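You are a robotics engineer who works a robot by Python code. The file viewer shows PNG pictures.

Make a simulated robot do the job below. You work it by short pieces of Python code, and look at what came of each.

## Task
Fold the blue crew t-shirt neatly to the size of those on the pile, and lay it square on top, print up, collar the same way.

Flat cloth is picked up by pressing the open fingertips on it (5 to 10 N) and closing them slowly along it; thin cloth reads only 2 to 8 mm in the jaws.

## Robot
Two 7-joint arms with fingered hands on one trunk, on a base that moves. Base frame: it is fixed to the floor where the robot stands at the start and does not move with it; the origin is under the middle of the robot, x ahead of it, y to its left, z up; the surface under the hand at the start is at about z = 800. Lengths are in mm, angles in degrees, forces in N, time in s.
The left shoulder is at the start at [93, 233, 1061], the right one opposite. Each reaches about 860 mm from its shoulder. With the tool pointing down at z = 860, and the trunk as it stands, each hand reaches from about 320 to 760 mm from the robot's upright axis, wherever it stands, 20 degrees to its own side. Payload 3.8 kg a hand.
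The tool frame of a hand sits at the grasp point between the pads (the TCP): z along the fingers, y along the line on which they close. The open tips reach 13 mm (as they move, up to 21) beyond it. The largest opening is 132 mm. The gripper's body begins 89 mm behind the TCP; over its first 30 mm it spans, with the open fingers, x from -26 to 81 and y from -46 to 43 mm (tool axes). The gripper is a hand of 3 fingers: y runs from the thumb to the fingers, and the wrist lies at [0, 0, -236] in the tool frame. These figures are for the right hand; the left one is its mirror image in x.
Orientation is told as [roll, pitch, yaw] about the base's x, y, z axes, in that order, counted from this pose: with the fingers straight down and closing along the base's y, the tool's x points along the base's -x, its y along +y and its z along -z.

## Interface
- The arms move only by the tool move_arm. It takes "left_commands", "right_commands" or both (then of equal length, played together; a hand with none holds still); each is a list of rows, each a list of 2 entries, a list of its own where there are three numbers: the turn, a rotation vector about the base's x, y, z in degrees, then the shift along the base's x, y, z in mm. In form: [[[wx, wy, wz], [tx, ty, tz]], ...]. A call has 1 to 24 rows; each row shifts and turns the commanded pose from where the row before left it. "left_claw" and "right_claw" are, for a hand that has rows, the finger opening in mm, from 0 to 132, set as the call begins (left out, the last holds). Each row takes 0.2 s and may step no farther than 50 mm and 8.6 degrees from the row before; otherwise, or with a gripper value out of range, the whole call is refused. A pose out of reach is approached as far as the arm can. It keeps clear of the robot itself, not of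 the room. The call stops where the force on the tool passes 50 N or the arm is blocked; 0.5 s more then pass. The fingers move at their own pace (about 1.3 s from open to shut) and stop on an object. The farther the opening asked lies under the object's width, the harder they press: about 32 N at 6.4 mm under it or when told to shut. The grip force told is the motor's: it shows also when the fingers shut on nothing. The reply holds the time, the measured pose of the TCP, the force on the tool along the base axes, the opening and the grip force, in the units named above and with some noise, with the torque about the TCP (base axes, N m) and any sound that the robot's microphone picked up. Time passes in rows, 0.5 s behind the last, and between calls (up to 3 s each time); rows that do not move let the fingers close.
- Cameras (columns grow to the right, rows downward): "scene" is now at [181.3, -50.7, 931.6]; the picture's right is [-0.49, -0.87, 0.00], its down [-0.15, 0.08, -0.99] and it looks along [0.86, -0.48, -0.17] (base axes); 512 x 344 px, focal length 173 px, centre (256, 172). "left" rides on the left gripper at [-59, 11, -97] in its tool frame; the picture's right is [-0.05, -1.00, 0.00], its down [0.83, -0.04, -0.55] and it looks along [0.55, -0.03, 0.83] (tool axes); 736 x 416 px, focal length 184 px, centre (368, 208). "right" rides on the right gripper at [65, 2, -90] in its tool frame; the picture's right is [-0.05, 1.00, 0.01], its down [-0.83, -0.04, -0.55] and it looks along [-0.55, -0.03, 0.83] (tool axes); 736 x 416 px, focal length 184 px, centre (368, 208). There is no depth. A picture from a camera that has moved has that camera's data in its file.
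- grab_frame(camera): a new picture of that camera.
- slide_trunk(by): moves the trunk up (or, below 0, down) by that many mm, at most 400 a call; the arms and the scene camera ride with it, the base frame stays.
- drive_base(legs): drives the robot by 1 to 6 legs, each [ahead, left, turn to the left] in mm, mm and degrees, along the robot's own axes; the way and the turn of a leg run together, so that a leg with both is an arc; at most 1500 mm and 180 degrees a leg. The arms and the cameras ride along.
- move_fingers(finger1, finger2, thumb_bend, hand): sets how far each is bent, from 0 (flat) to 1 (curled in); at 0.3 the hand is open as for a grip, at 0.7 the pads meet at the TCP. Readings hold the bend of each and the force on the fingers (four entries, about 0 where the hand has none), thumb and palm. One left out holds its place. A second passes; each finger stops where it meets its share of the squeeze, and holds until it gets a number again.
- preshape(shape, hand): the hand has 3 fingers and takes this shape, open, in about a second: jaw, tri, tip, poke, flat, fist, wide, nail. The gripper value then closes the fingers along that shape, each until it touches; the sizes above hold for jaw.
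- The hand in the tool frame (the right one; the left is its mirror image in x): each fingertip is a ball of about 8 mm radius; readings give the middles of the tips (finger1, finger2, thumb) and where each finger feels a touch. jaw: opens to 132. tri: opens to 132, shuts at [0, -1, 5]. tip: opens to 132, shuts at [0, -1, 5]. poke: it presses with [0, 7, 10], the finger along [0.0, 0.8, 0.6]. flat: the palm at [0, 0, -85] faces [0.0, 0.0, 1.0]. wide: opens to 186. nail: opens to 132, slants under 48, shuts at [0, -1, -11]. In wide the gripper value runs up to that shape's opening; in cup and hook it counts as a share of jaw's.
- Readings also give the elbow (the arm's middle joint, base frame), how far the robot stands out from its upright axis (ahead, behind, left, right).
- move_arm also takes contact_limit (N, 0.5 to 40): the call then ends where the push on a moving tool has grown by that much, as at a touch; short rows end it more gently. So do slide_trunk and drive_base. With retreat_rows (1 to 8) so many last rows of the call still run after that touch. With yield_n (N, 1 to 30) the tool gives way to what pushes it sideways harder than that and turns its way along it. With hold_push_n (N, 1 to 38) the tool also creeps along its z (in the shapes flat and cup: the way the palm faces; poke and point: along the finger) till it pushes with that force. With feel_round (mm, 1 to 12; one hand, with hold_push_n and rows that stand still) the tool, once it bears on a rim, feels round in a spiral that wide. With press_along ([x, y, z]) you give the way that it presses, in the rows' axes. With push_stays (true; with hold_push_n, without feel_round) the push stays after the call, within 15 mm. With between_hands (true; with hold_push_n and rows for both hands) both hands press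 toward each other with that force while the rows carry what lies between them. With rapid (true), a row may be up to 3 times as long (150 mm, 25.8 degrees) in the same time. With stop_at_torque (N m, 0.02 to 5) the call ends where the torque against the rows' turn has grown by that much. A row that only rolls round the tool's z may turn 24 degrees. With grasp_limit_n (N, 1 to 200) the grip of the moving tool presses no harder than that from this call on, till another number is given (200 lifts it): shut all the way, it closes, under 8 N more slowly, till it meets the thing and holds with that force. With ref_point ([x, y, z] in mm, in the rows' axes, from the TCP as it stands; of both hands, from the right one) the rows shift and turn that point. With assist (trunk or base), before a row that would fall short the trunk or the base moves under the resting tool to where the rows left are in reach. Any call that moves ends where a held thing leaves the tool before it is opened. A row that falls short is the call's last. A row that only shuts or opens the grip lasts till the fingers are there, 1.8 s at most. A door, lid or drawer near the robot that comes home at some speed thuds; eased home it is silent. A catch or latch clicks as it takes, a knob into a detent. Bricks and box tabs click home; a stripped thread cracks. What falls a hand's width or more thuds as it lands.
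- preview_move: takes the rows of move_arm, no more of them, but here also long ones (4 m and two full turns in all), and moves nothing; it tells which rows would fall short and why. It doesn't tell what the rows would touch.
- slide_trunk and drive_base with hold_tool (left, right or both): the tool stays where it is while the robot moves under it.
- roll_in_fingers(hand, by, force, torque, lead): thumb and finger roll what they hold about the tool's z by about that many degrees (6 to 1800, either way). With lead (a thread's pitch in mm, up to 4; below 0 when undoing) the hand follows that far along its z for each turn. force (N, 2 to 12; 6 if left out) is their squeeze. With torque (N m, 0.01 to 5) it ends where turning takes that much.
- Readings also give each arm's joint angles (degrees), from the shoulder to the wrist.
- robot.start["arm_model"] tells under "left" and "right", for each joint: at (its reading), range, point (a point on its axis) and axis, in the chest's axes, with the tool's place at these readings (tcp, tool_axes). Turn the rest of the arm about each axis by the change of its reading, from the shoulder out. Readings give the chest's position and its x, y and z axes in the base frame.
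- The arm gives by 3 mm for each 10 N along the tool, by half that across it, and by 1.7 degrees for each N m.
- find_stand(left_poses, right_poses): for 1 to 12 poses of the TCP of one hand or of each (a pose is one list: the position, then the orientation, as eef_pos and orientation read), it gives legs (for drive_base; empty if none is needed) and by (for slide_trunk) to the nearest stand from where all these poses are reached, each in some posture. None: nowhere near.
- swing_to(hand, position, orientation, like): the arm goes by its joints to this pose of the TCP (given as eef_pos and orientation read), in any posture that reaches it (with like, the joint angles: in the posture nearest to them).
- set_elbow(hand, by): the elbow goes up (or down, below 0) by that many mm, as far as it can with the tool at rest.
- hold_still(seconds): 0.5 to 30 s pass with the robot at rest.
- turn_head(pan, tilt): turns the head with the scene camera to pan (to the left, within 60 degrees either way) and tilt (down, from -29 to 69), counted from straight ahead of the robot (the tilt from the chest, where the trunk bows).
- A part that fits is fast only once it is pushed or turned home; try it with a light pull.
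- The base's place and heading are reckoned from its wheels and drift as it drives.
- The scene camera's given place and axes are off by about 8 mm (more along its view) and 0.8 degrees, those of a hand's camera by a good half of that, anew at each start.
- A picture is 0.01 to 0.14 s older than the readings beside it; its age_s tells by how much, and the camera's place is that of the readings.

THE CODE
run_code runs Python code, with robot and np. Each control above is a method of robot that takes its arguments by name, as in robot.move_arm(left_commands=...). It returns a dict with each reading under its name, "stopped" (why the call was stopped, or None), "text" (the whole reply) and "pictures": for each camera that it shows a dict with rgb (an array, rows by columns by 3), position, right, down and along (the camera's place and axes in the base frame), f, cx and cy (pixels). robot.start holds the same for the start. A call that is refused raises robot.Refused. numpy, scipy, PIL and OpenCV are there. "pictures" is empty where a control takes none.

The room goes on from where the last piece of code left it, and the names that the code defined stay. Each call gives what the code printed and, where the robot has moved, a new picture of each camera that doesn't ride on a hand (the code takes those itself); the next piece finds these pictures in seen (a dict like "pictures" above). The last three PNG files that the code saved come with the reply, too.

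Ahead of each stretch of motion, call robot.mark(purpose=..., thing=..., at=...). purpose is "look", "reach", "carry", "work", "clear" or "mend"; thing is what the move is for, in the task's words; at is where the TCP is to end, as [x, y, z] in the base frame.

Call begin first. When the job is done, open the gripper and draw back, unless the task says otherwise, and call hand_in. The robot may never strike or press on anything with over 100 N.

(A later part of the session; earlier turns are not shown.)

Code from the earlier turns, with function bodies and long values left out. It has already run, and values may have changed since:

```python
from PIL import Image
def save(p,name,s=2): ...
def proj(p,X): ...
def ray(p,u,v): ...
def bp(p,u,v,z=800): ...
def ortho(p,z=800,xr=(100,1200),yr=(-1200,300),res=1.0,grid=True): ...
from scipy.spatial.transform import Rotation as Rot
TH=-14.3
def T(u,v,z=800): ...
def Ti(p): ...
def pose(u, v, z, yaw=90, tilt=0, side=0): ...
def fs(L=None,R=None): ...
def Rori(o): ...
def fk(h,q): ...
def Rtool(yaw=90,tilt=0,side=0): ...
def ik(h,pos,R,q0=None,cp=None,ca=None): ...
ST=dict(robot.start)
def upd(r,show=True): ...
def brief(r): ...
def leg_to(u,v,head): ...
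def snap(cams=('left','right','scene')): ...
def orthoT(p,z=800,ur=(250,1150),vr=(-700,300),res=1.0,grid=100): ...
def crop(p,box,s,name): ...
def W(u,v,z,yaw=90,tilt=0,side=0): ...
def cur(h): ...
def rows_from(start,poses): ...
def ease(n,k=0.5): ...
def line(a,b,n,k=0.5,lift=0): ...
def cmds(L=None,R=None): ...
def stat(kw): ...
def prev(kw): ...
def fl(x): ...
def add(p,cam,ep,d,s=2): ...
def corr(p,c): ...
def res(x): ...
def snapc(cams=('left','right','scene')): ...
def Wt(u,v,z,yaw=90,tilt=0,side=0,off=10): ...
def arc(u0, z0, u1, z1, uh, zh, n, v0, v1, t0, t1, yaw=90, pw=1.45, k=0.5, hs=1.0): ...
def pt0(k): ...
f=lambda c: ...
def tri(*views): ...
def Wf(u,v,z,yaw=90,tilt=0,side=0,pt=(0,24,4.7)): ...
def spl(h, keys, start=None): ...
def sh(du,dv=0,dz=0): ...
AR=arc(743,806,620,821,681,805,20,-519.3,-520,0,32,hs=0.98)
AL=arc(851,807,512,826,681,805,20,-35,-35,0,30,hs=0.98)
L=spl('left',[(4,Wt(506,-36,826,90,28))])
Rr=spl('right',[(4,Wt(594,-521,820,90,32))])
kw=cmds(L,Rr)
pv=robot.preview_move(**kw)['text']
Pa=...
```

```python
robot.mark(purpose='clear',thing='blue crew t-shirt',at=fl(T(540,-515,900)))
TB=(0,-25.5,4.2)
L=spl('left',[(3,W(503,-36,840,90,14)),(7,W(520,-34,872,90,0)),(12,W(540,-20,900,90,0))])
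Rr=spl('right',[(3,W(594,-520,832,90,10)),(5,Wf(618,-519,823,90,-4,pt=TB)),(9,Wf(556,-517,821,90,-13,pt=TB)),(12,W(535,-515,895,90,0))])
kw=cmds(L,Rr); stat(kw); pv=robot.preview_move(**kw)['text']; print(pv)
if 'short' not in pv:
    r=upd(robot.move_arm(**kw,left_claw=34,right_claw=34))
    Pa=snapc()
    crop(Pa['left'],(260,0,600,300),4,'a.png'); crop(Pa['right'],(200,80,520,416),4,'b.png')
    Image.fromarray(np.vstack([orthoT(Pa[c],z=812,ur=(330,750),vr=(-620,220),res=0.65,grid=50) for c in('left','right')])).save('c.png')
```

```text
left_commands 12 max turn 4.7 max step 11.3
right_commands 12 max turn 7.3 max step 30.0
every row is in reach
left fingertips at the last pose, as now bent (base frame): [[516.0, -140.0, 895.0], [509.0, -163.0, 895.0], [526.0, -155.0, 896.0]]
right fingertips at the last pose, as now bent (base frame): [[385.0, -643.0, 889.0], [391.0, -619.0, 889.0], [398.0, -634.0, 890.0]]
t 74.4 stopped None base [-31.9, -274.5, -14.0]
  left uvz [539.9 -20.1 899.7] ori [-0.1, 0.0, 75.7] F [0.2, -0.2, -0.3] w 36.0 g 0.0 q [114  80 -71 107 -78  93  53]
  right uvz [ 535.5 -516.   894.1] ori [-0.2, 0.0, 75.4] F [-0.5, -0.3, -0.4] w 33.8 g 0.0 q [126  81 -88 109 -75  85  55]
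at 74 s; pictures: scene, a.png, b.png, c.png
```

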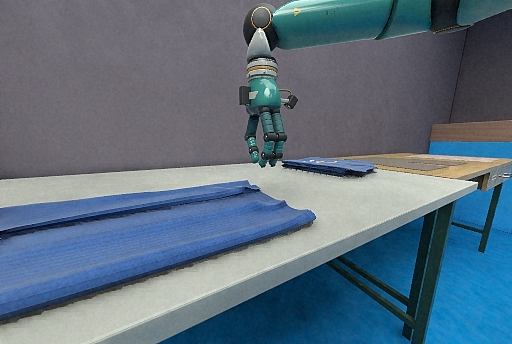

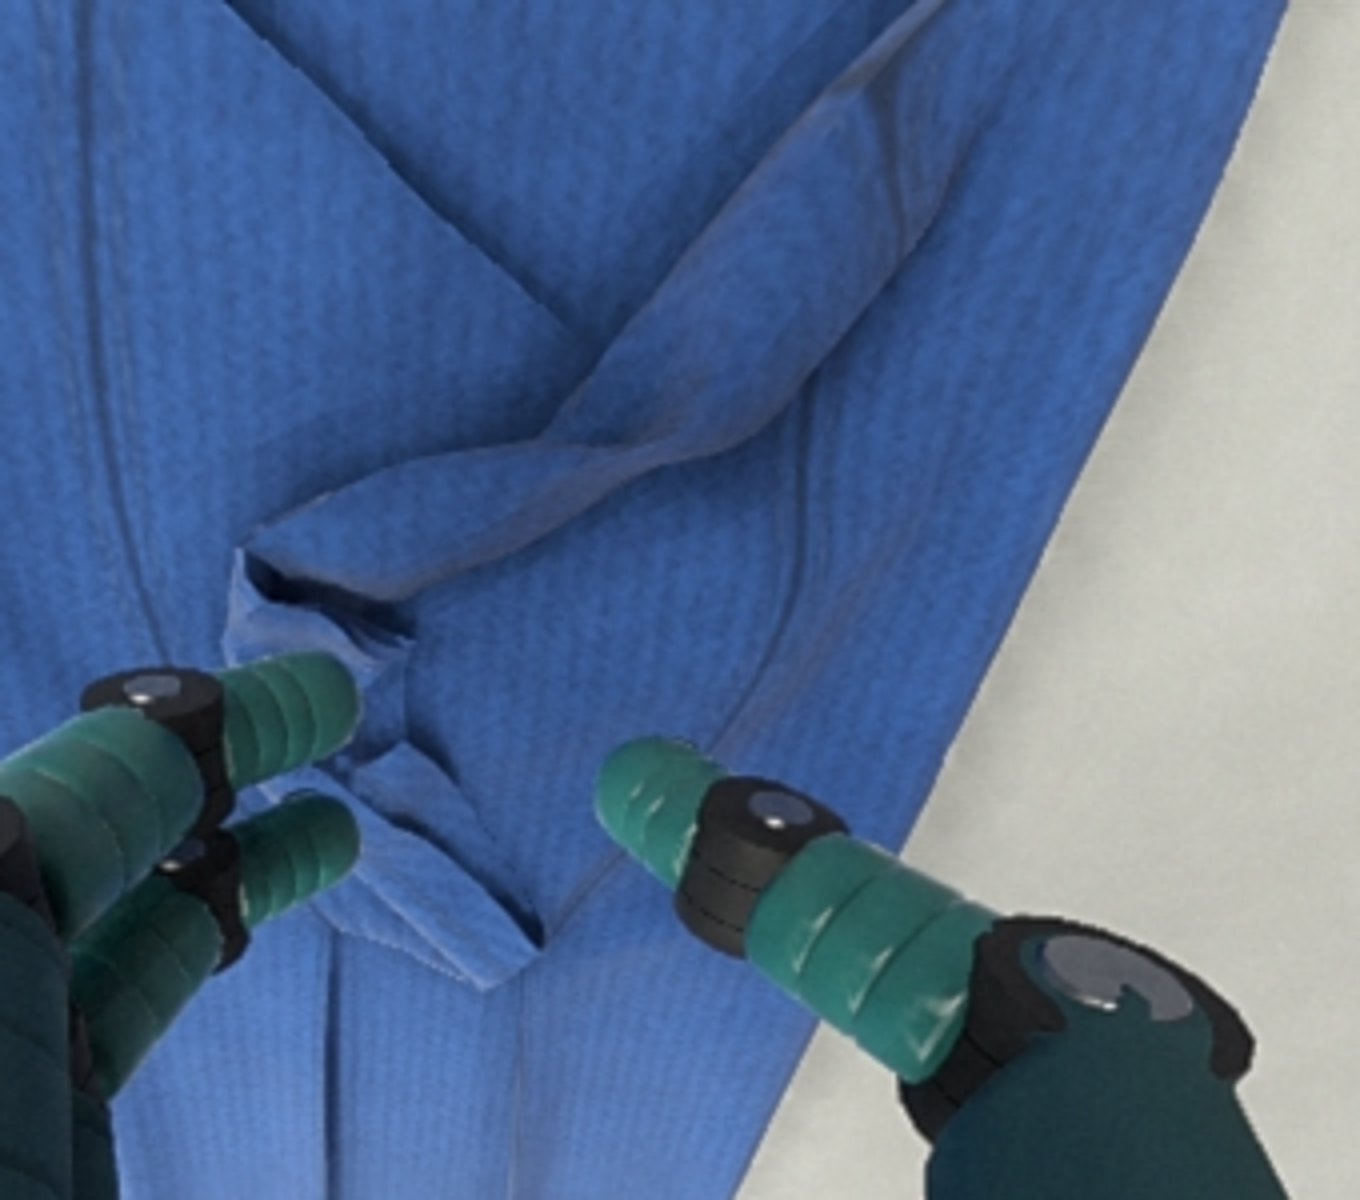

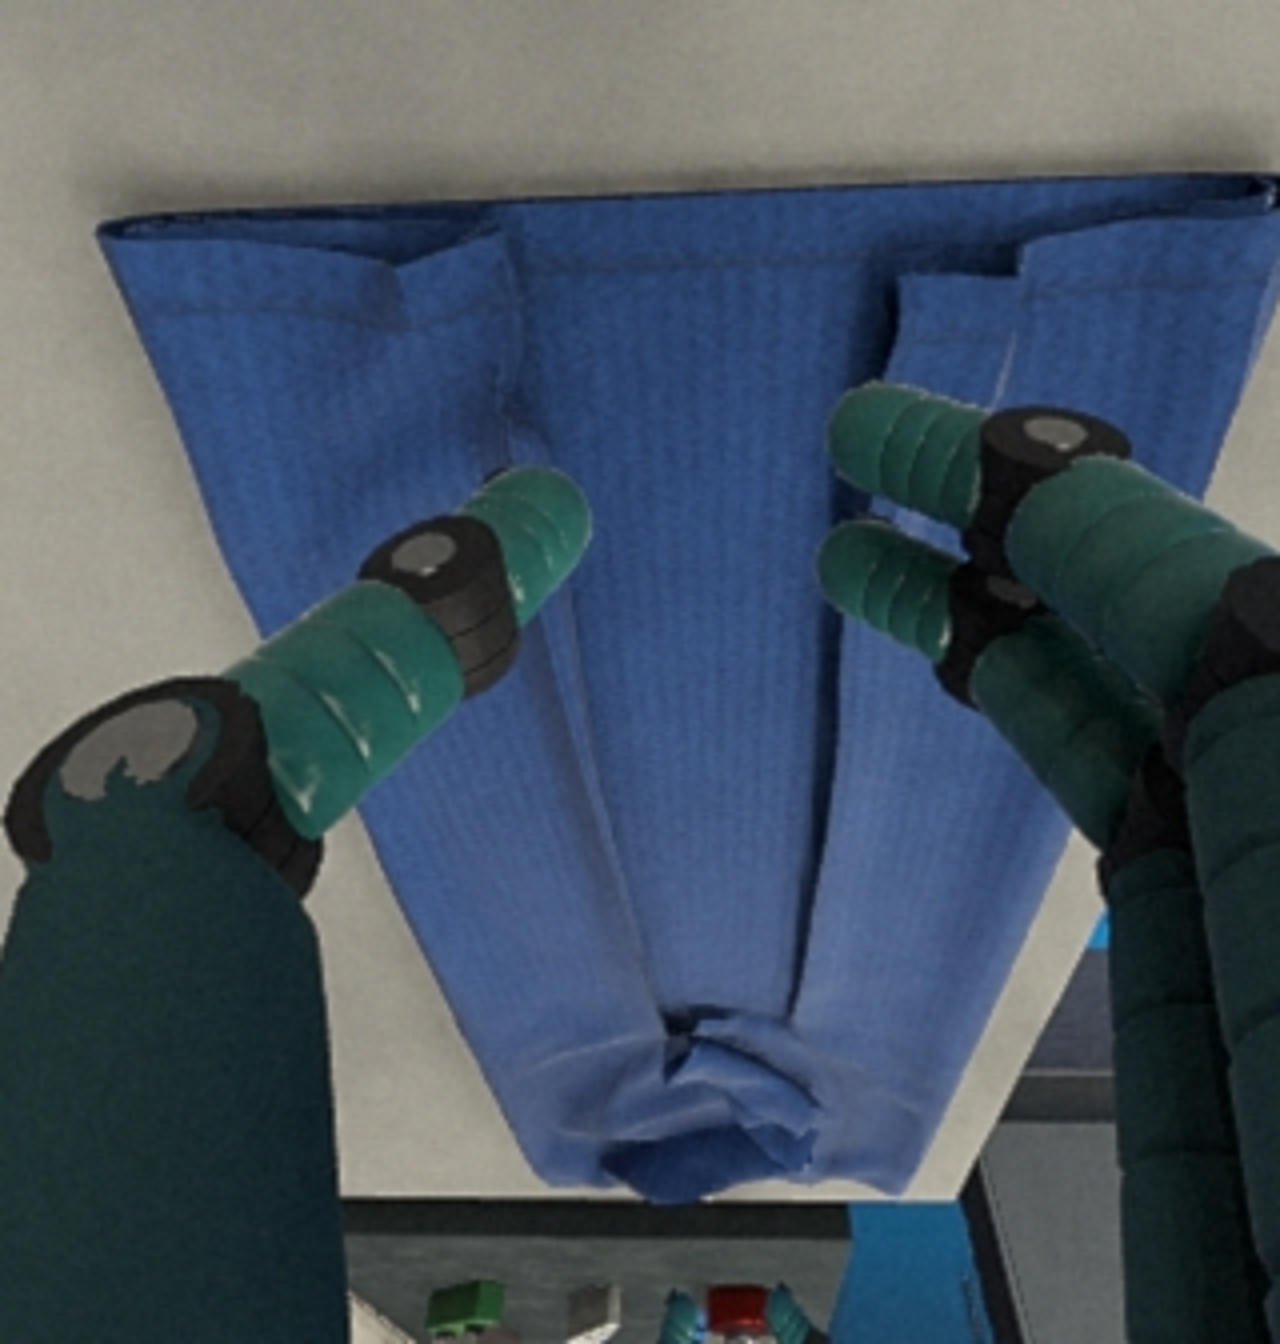

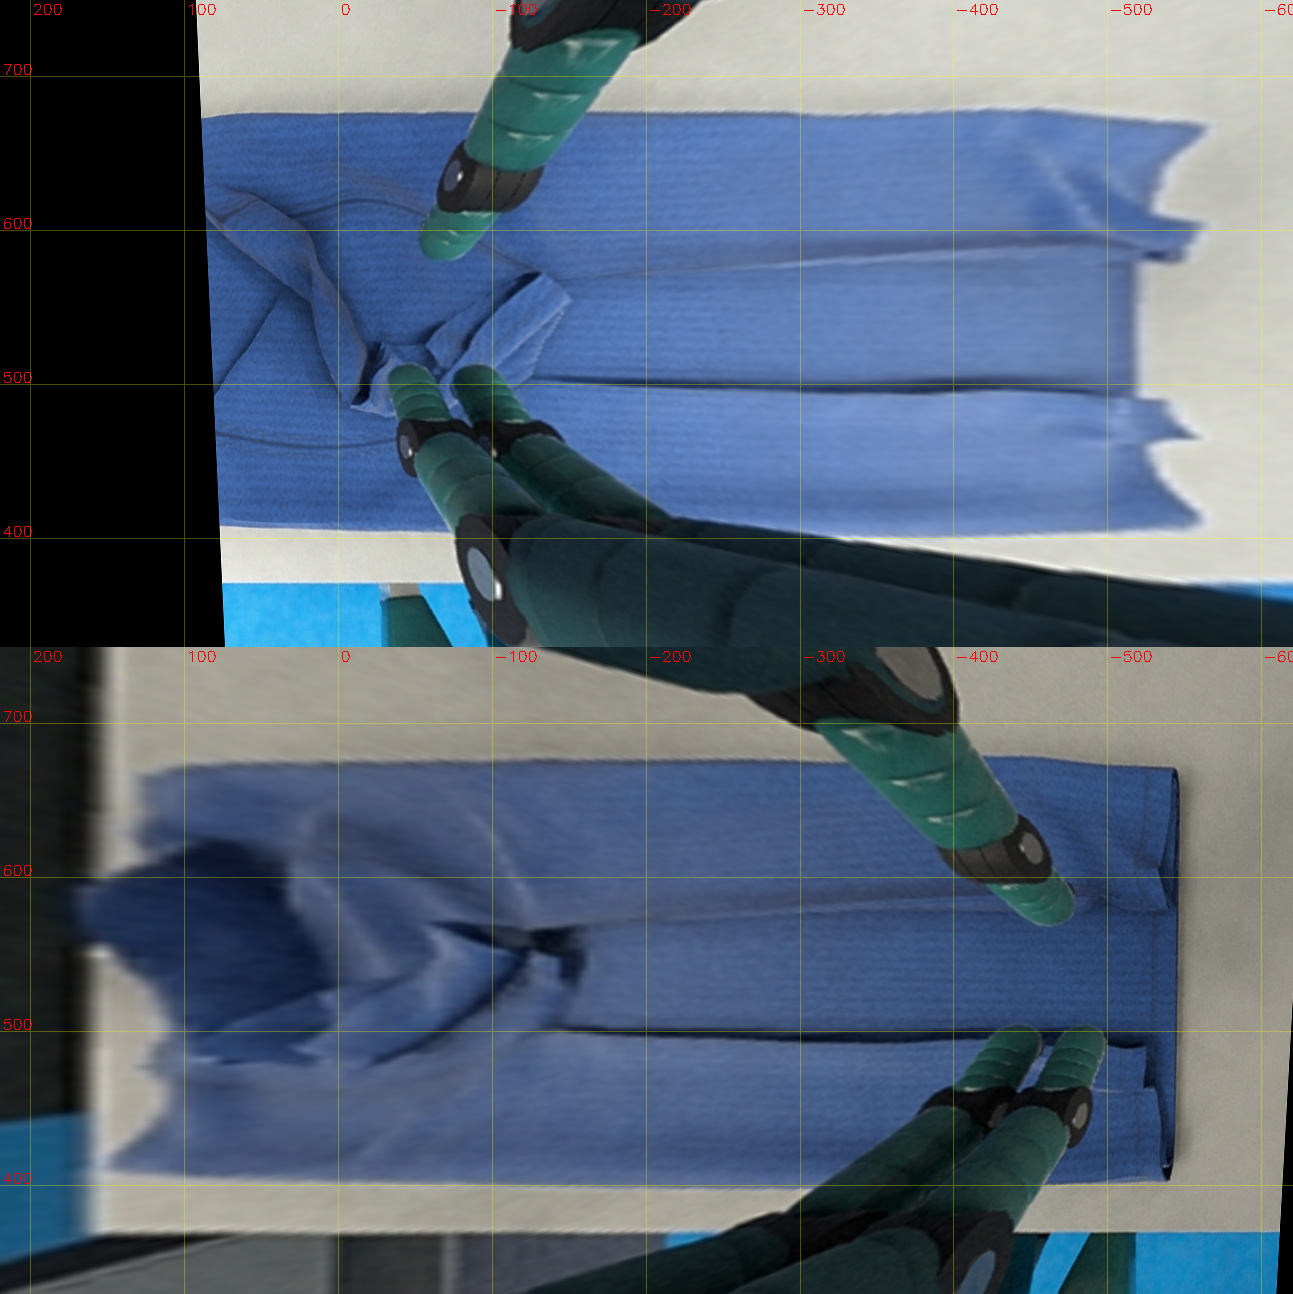

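```python
robot.mark(purpose='mend',thing='blue crew t-shirt: stroke the far sleeve flat',at=fl(T(445,-32,829)))
L=spl('left',[(8,W(598,-36,880,150)),(12,W(602,-36,829,180))])
Rr=line(cur('right'),W(625,-330,925,165),12)
kw=cmds(L,Rr); stat(kw); pv=robot.preview_move(**kw)['text']; print(pv)
if 'short' not in pv:
    r=upd(robot.move_arm(**kw,right_claw=42))
    Pa=snapc()
    save(Pa['left'],'a.png'); save(Pa['right'],'b.png')
```

```text
left_commands 12 max turn 7.5 max step 16.2
right_commands 12 max turn 8.0 max step 22.2
every row is in reach
left fingertips at the last pose, as now bent (base frame): [[556.0, -205.0, 824.0], [579.0, -211.0, 824.0], [580.0, -158.0, 825.0]]
right fingertips at the last pose, as now bent (base frame): [[523.0, -502.0, 921.0], [502.0, -490.0, 921.0], [537.0, -451.0, 922.0]]
t 77.2 stopped None base [-31.9, -274.5, -14.0]
  left uvz [601.1 -36.4 828.6] ori [0.2, 0.1, 165.7] F [0.2, 0.3, 0.3] w 36.0 g 0.1 q [111  70 -78  93 -84  85 138]
  right uvz [ 624.5 -329.9  925.8] ori [0.0, 0.0, 150.9] F [-0.9, -0.5, 0.1] w 41.4 g 0.0 q [130  44 -82  73 -75  93 -18]
at 77 s; pictures: scene, a.png, b.png
```

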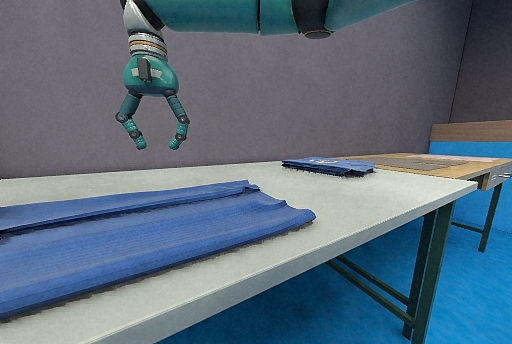

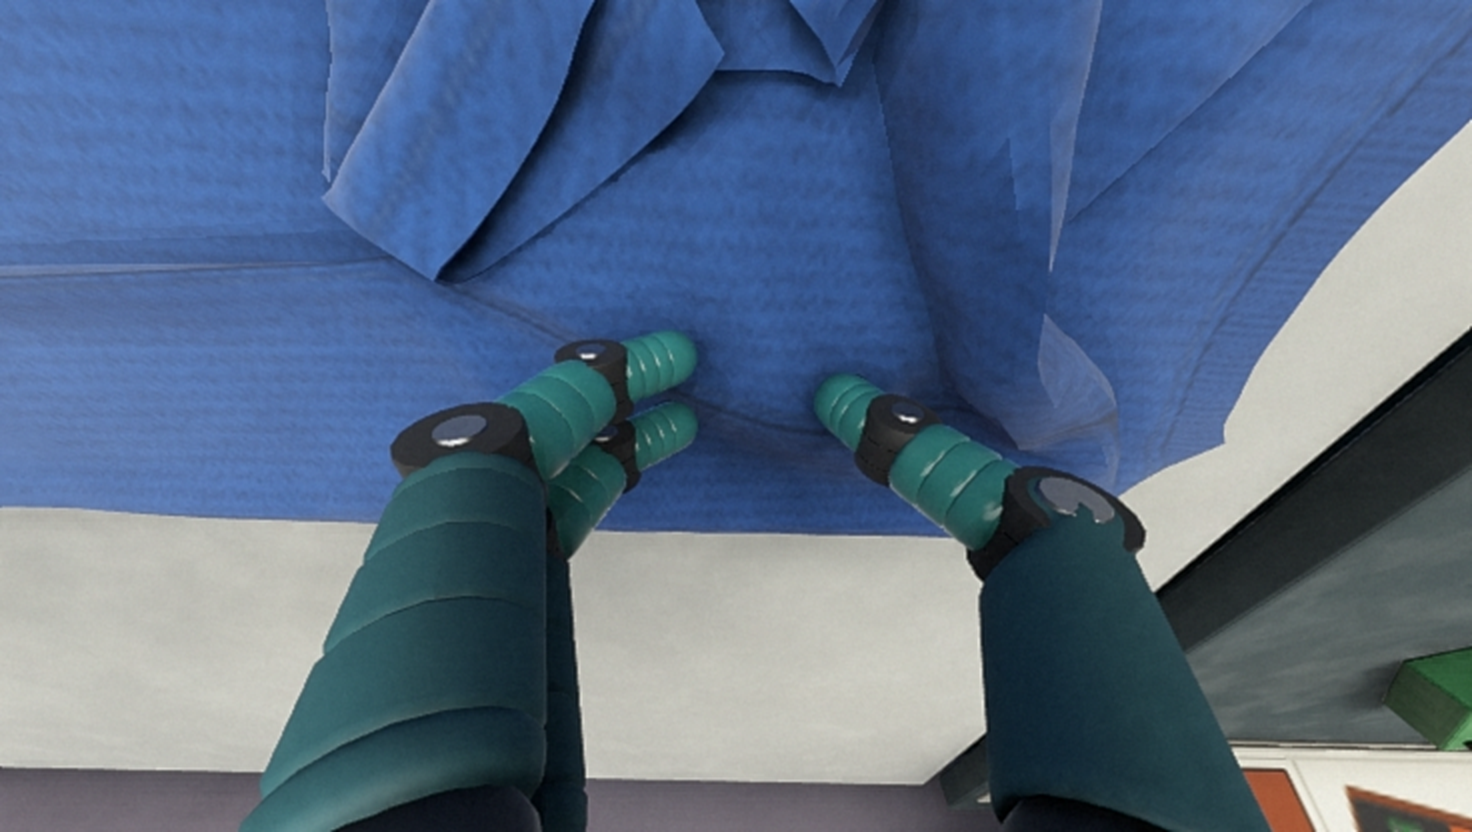

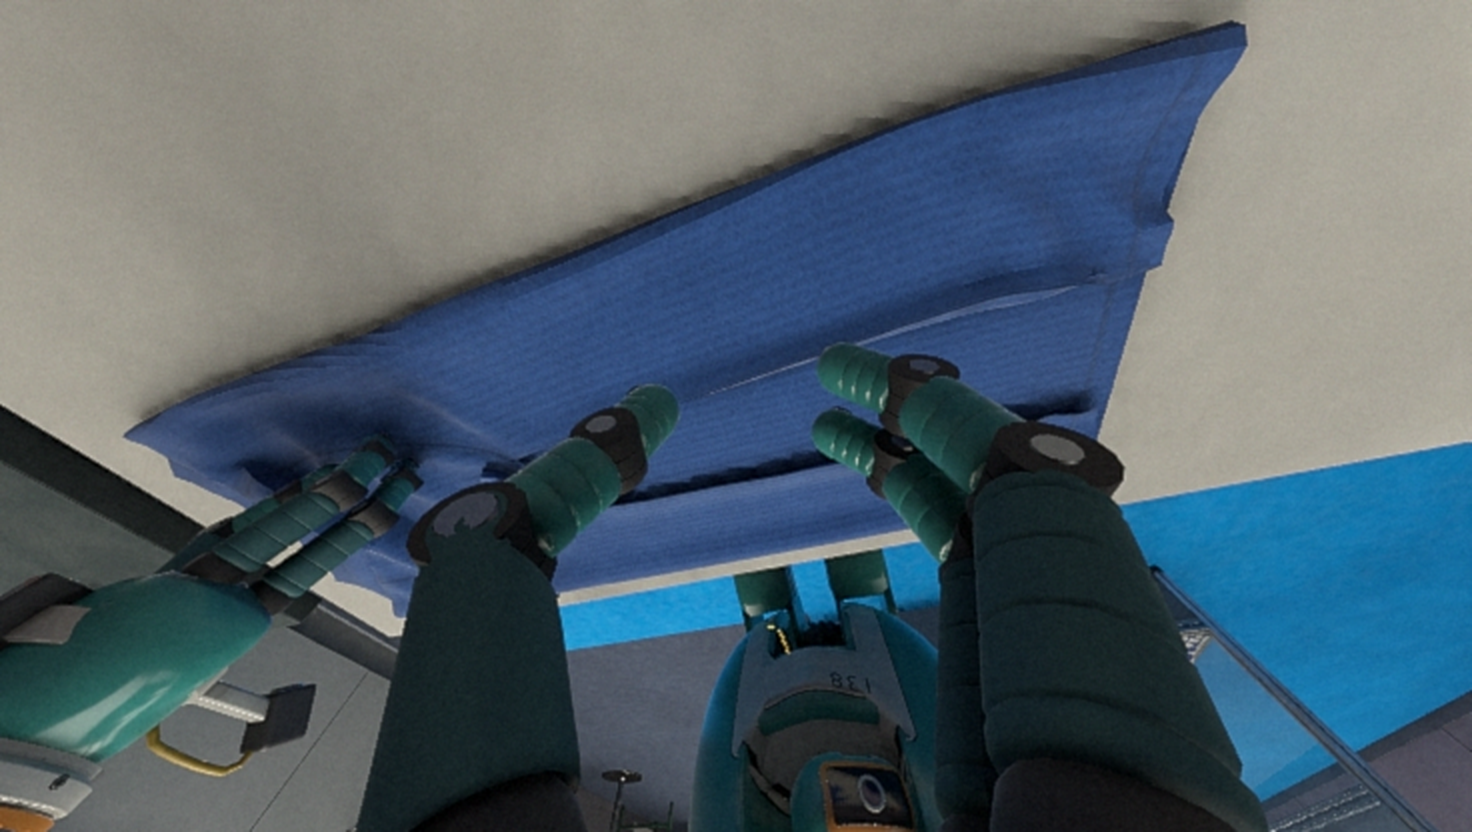

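```python
L=spl('left',[(2,W(596,-34,827,180)),(7,W(520,-32,826.5,180)),(11,W(455,-32,826,180)),(13,W(440,-32,845,178)),(16,W(445,-60,915,172))])
kw=cmds(L); stat(kw); pv=robot.preview_move(**kw)['text']; print(pv)
if 'short' not in pv:
    r=upd(robot.move_arm(**kw,left_claw=92))
    Pa=snapc()
    save(Pa['left'],'a.png'); save(Pa['right'],'b.png')
    Image.fromarray(np.vstack([orthoT(Pa[c],z=812,ur=(330,750),vr=(-620,220),res=0.65,grid=50) for c in('left','right')])).save('c.png')
```

```text
left_commands 16 max turn 2.0 max step 32.7
every row is in reach
left fingertips at the last pose, as now bent (base frame): [[396.0, -186.0, 911.0], [419.0, -196.0, 911.0], [427.0, -144.0, 912.0]]
t 80.9 stopped None base [-31.9, -274.5, -14.0]
  left uvz [445.  -60.1 916.2] ori [-0.1, 0.0, 157.8] F [0.2, 0.5, 0.1] w 88.9 g 0.1 q [120  84 -72 127 -72  91 152]
  right uvz [ 624.5 -330.1  925.7] ori [0.0, 0.0, 150.8] F [-0.4, -0.1, -0.3] w 41.4 g 0.0 q [129  44 -82  73 -75  92 -18]
at 81 s; pictures: scene, a.png, b.png, c.png
```

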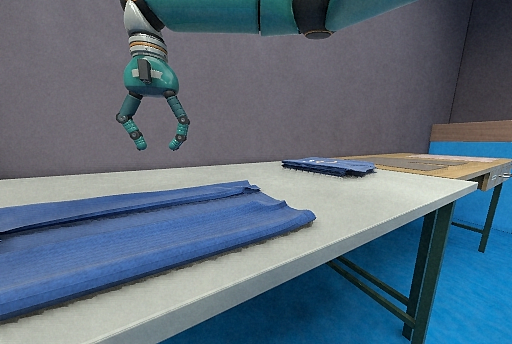

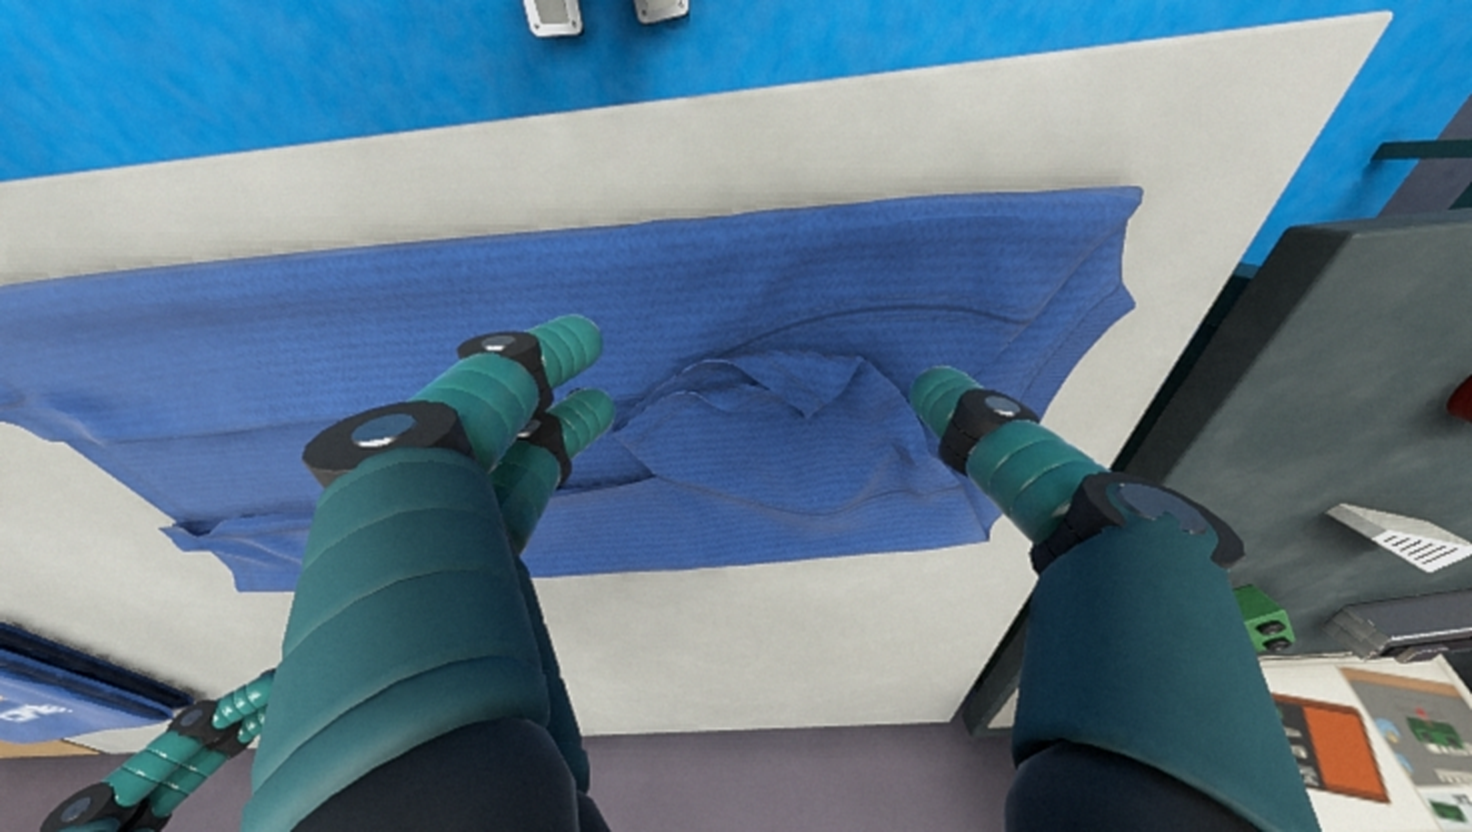

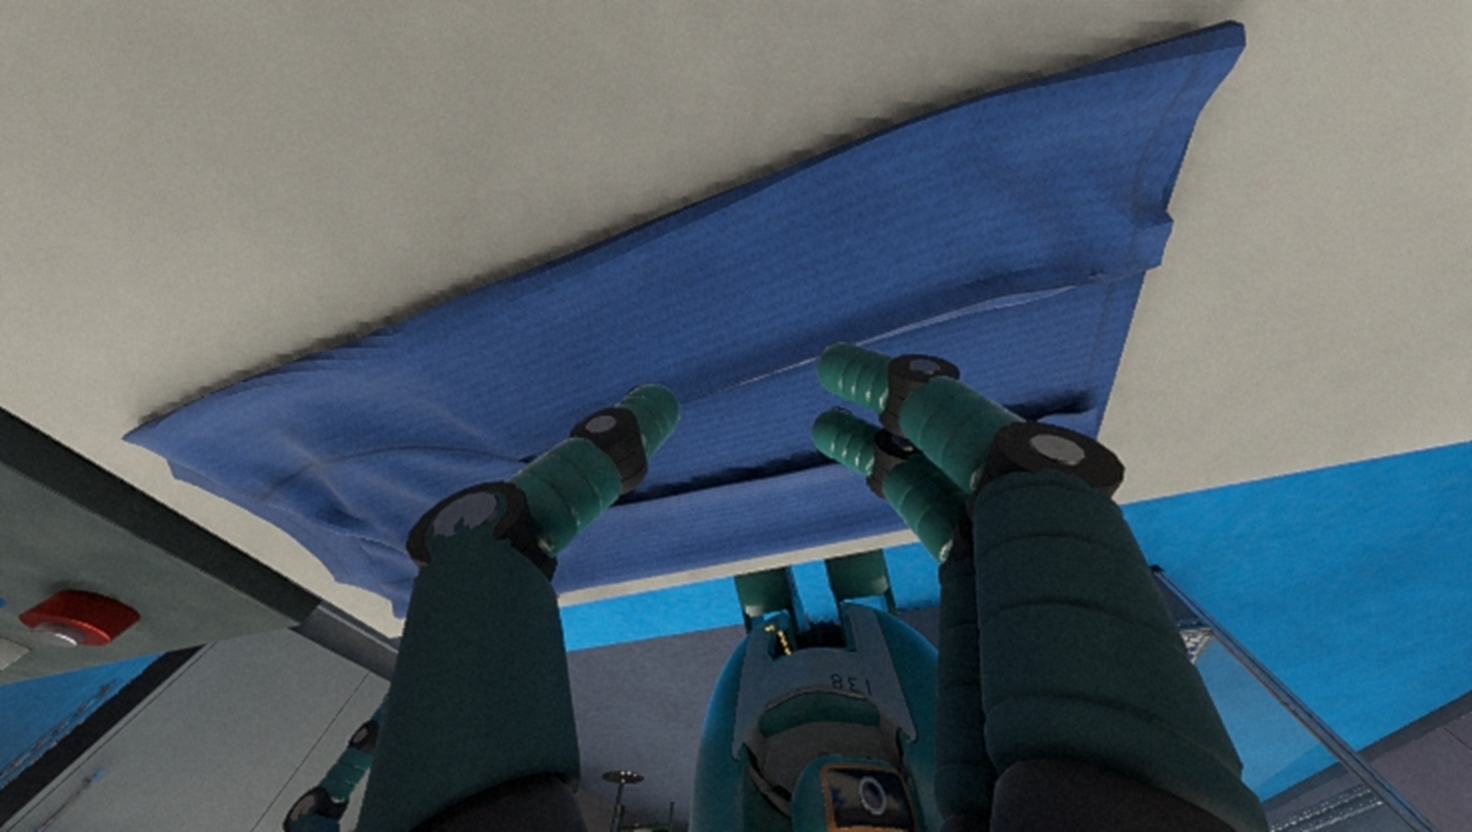

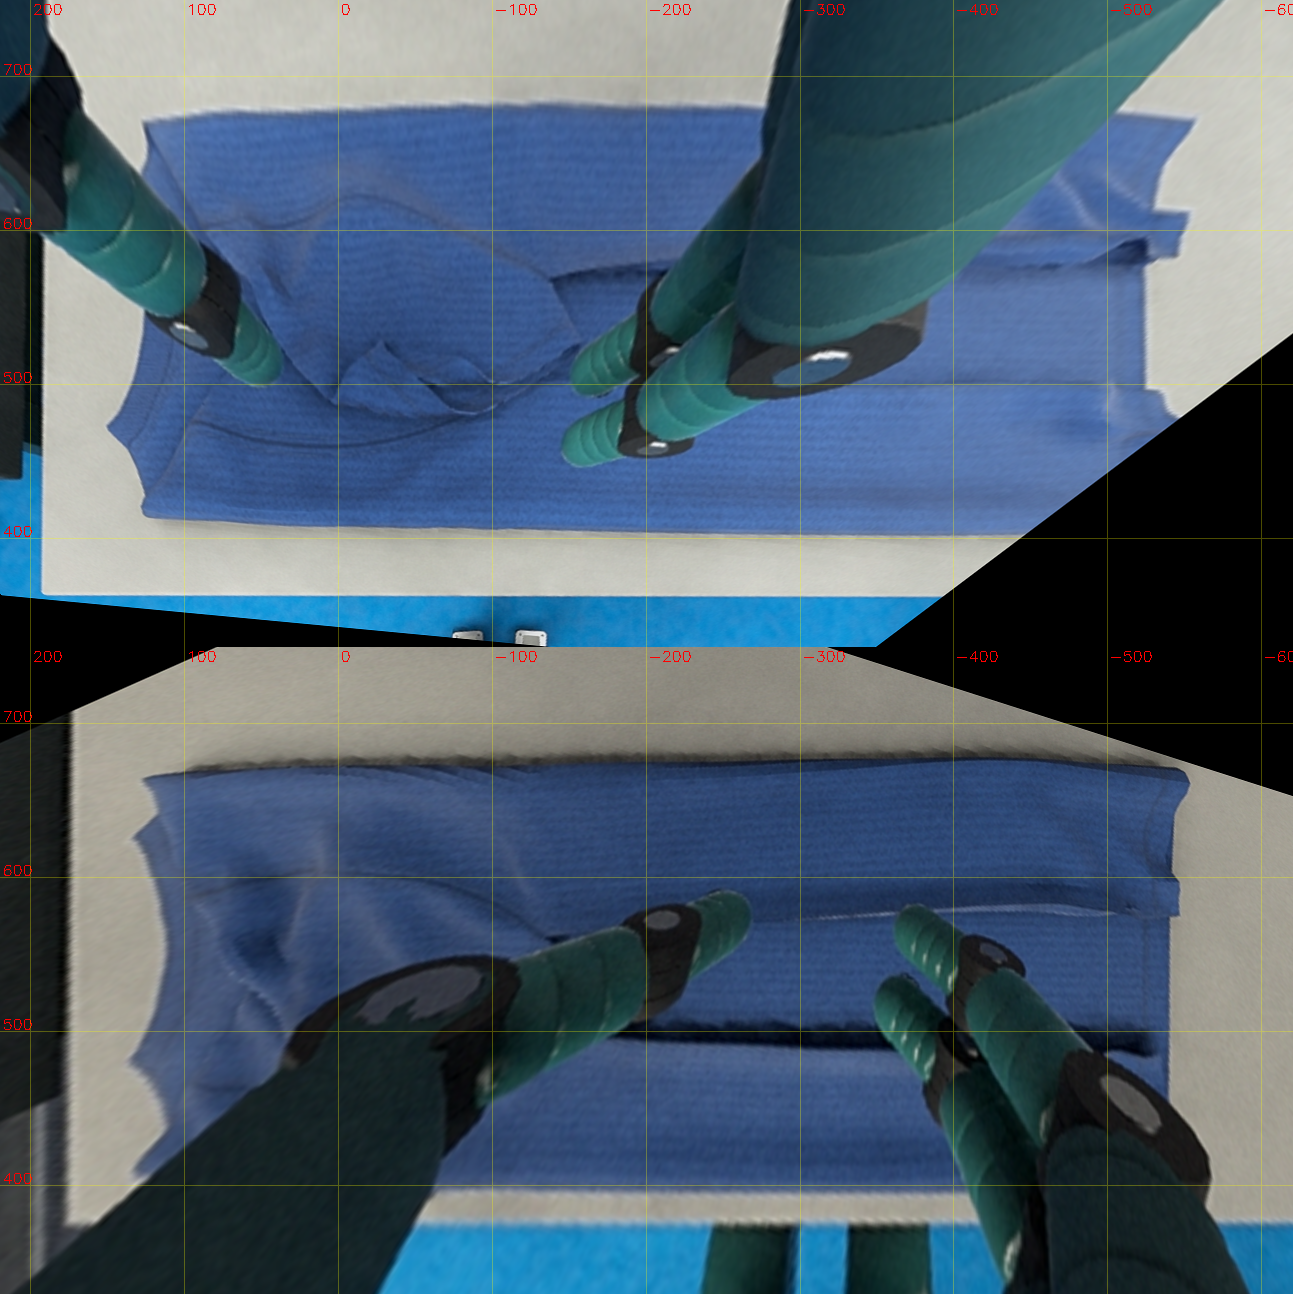

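```python
def basepose():
    x,y,h=ST['robot x, y, heading']; return np.array([x,y,0.]),Rot.from_euler('z',h,degrees=True)
def emu(pose,B):
    # pose as it would stand to the robot at stand B=(u,v,heading in the table frame), moved to the present stand
    p0,R0_=basepose(); pb=T(B[0],B[1],0); Rb=Rot.from_euler('z',TH+B[2],degrees=True)
    M=R0_*Rb.inv(); return (p0+M.apply(pose[0]-pb),M*pose[1])
def test(seq):
    L=[emu(l,B) for B,l,r in seq]; Rr=[emu(r,B) for B,l,r in seq]
    t=robot.preview_move(**cmds(L,Rr))['text']; print('\n'.join(x for x in t.split('\n') if 'fingertips' not in x))
UN,UF=447,638
def pair(v,z,side): return Wt(UN,v,z,180,0,side),Wt(UF,v,z,180,0,side)
for B1,B2 in[((70,-70,15),(70,-430,15)),((70,-60,20),(70,-440,20)),((60,-60,10),(60,-420,10)),((70,-120,25),(70,-480,25))]:
    print(B1,B2)
    seq=[(B1,*pair(98,900,0)),(B1,*pair(98,805,0)),(B1,*pair(30,930,15)),(B1,*pair(-50,1030,30)),(B1,*pair(-110,1070,40)),
         (B2,*pair(-110,1070,40)),(B2,*pair(-206,1090,42)),(B2,*pair(-350,960,45)),(B2,*pair(-493,830,45)),(B2,*pair(-493,830,0)),(B2,*pair(-570,815,0))]
    test(seq)
```

```text
(70, -70, 15) (70, -430, 15)
left hand would fall short: row 5, 6 (row 5: joint 1, 6 at its end (1 is at the shoulder); short by 31.0 mm and 4.0 degrees; the last pose is in reach with the trunk moved by 50.0 mm; with assist the robot looks for a place from which the rows are in reach)
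(70, -60, 20) (70, -440, 20)
left hand would fall short: row 5, 6, 9 (row 5: joint 1, 6 at its end (1 is at the shoulder); short by 42.0 mm and 6.0 degrees; the last pose is in reach with the trunk moved by 50.0 mm; with assist the robot looks for a place from which the rows are in reach)
(60, -60, 10) (60, -420, 10)
left hand would fall short: row 5, 6 (row 5: joint 1, 6 at its end (1 is at the shoulder); short by 28.0 mm and 4.0 degrees; another posture of the arm reaches the last pose; with assist the robot looks for a place from which the rows are in reach)
(70, -120, 25) (70, -480, 25)
left hand would fall short: row 5, 6 (row 5: joint 1, 6 at its end (1 is at the shoulder); short by 26.0 mm and 4.0 degrees; the last pose is in reach with the trunk moved by 50.0 mm; with assist the robot looks for a place from which the rows are in reach)
at 81 s; pictures: scene
```

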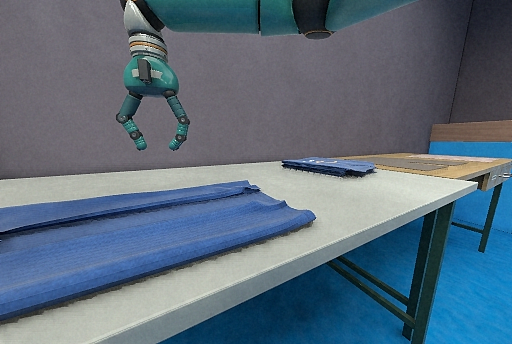

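```python
def pair(v,z,sl,sr,tl=0,tr=0): return Wt(UN,v,z,180,tl,sl),Wt(UF,v,z,180,tr,sr)
for B1,B2,sl in[((70,-70,15),(70,-430,15),25),((70,-70,15),(70,-420,15),15),((50,-70,12),(50,-410,12),25)]:
    print(B1,B2,sl)
    seq=[(B1,*pair(98,900,0,0)),(B1,*pair(98,805,0,0)),(B1,*pair(30,930,sl/3,15)),(B1,*pair(-50,1030,sl*2/3,30)),(B1,*pair(-110,1070,sl,40)),
         (B2,*pair(-110,1070,sl,40)),(B2,*pair(-206,1090,sl+5,42)),(B2,*pair(-350,960,38,45)),(B2,*pair(-493,830,45,45)),(B2,*pair(-493,830,0,0)),(B2,*pair(-570,815,0,0))]
    test(seq)
```

```text
(70, -70, 15) (70, -430, 15) 25
every row is in reach
(70, -70, 15) (70, -420, 15) 15
left hand would fall short: row 9 (row 9: joint 2, 6 at its end (1 is at the shoulder); short by 7.0 mm and 0.0 degrees; the last pose is in reach with the trunk moved by 50.0 mm; with assist the robot looks for a place from which the rows are in reach)
(50, -70, 12) (50, -410, 12) 25
left hand would fall short: row 9 (row 9: joint 2, 6 at its end (1 is at the shoulder); short by 10.0 mm and 0.0 degrees; the last pose is in reach with the trunk moved by 50.0 mm; with assist the robot looks for a place from which the rows are in reach)
at 81 s; pictures: scene
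```

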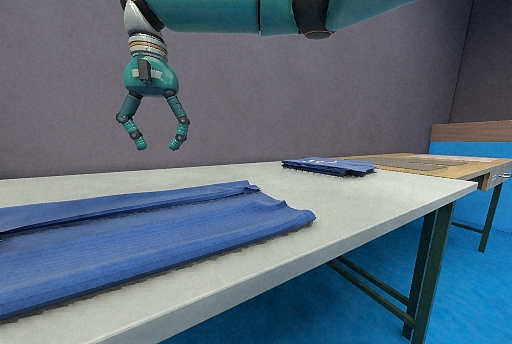

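```python
robot.mark(purpose='reach',thing='blue crew t-shirt, both shoulders',at=fl(T(638,98,815)))
r=upd(robot.drive_base(legs=[leg_to(70,-70,TH+15)]))
Pd=snapc()
kw=cmds(line(cur('left'),W(UN,98,870,180),7),line(cur('right'),W(UF,98,870,180),7))
stat(kw); pv=robot.preview_move(**kw)['text']; print(pv)
if 'short' not in pv:
    r=upd(robot.move_arm(**kw,left_claw=41,right_claw=41))
    Pa=snapc()
    save(Pa['left'],'a.png'); save(Pa['right'],'b.png')
    Image.fromarray(np.hstack([orthoT(Pa[c],z=806,ur=(350,730),vr=(-60,220),res=0.4,grid=50) for c in('left','right')])).save('c.png')
```

```text
t 83.3 stopped None base [52.6, -86.8, 1.3]
  left uvz [408.4 242.8 916.1] ori [-0.1, 0.0, 173.1] F [0.0, 0.1, 0.3] w 88.9 g 0.1 q [120  85 -72 127 -72  91 152]
  right uvz [652.8  28.9 925.8] ori [-0.1, 0.1, 166.0] F [-0.3, -0.3, -0.1] w 41.4 g 0.0 q [129  44 -82  73 -75  92 -18]
left_commands 7 max turn 1.4 max step 28.6
right_commands 7 max turn 0.1 max step 16.4
every row is in reach
left fingertips at the last pose, as now bent (base frame): [[433.0, -64.0, 865.0], [456.0, -70.0, 865.0], [471.0, 38.0, 866.0]]
right fingertips at the last pose, as now bent (base frame): [[647.0, -93.0, 865.0], [624.0, -87.0, 865.0], [650.0, -33.0, 866.0]]
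t 85.5 stopped None base [52.7, -86.4, 1.3]
  left uvz [447.   99.2 869.7] ori [-0.2, -0.1, 165.6] F [0.2, 0.5, -0.1] w 40.9 g 0.1 q [121  56 -76 120 -80  88 166]
  right uvz [638.2  99.2 869.7] ori [0.0, 0.0, 165.5] F [-0.5, -0.3, -0.4] w 41.4 g 0.1 q [126  32 -84  64 -78  88 -15]
at 85 s; pictures: scene, a.png, b.png, c.png
```

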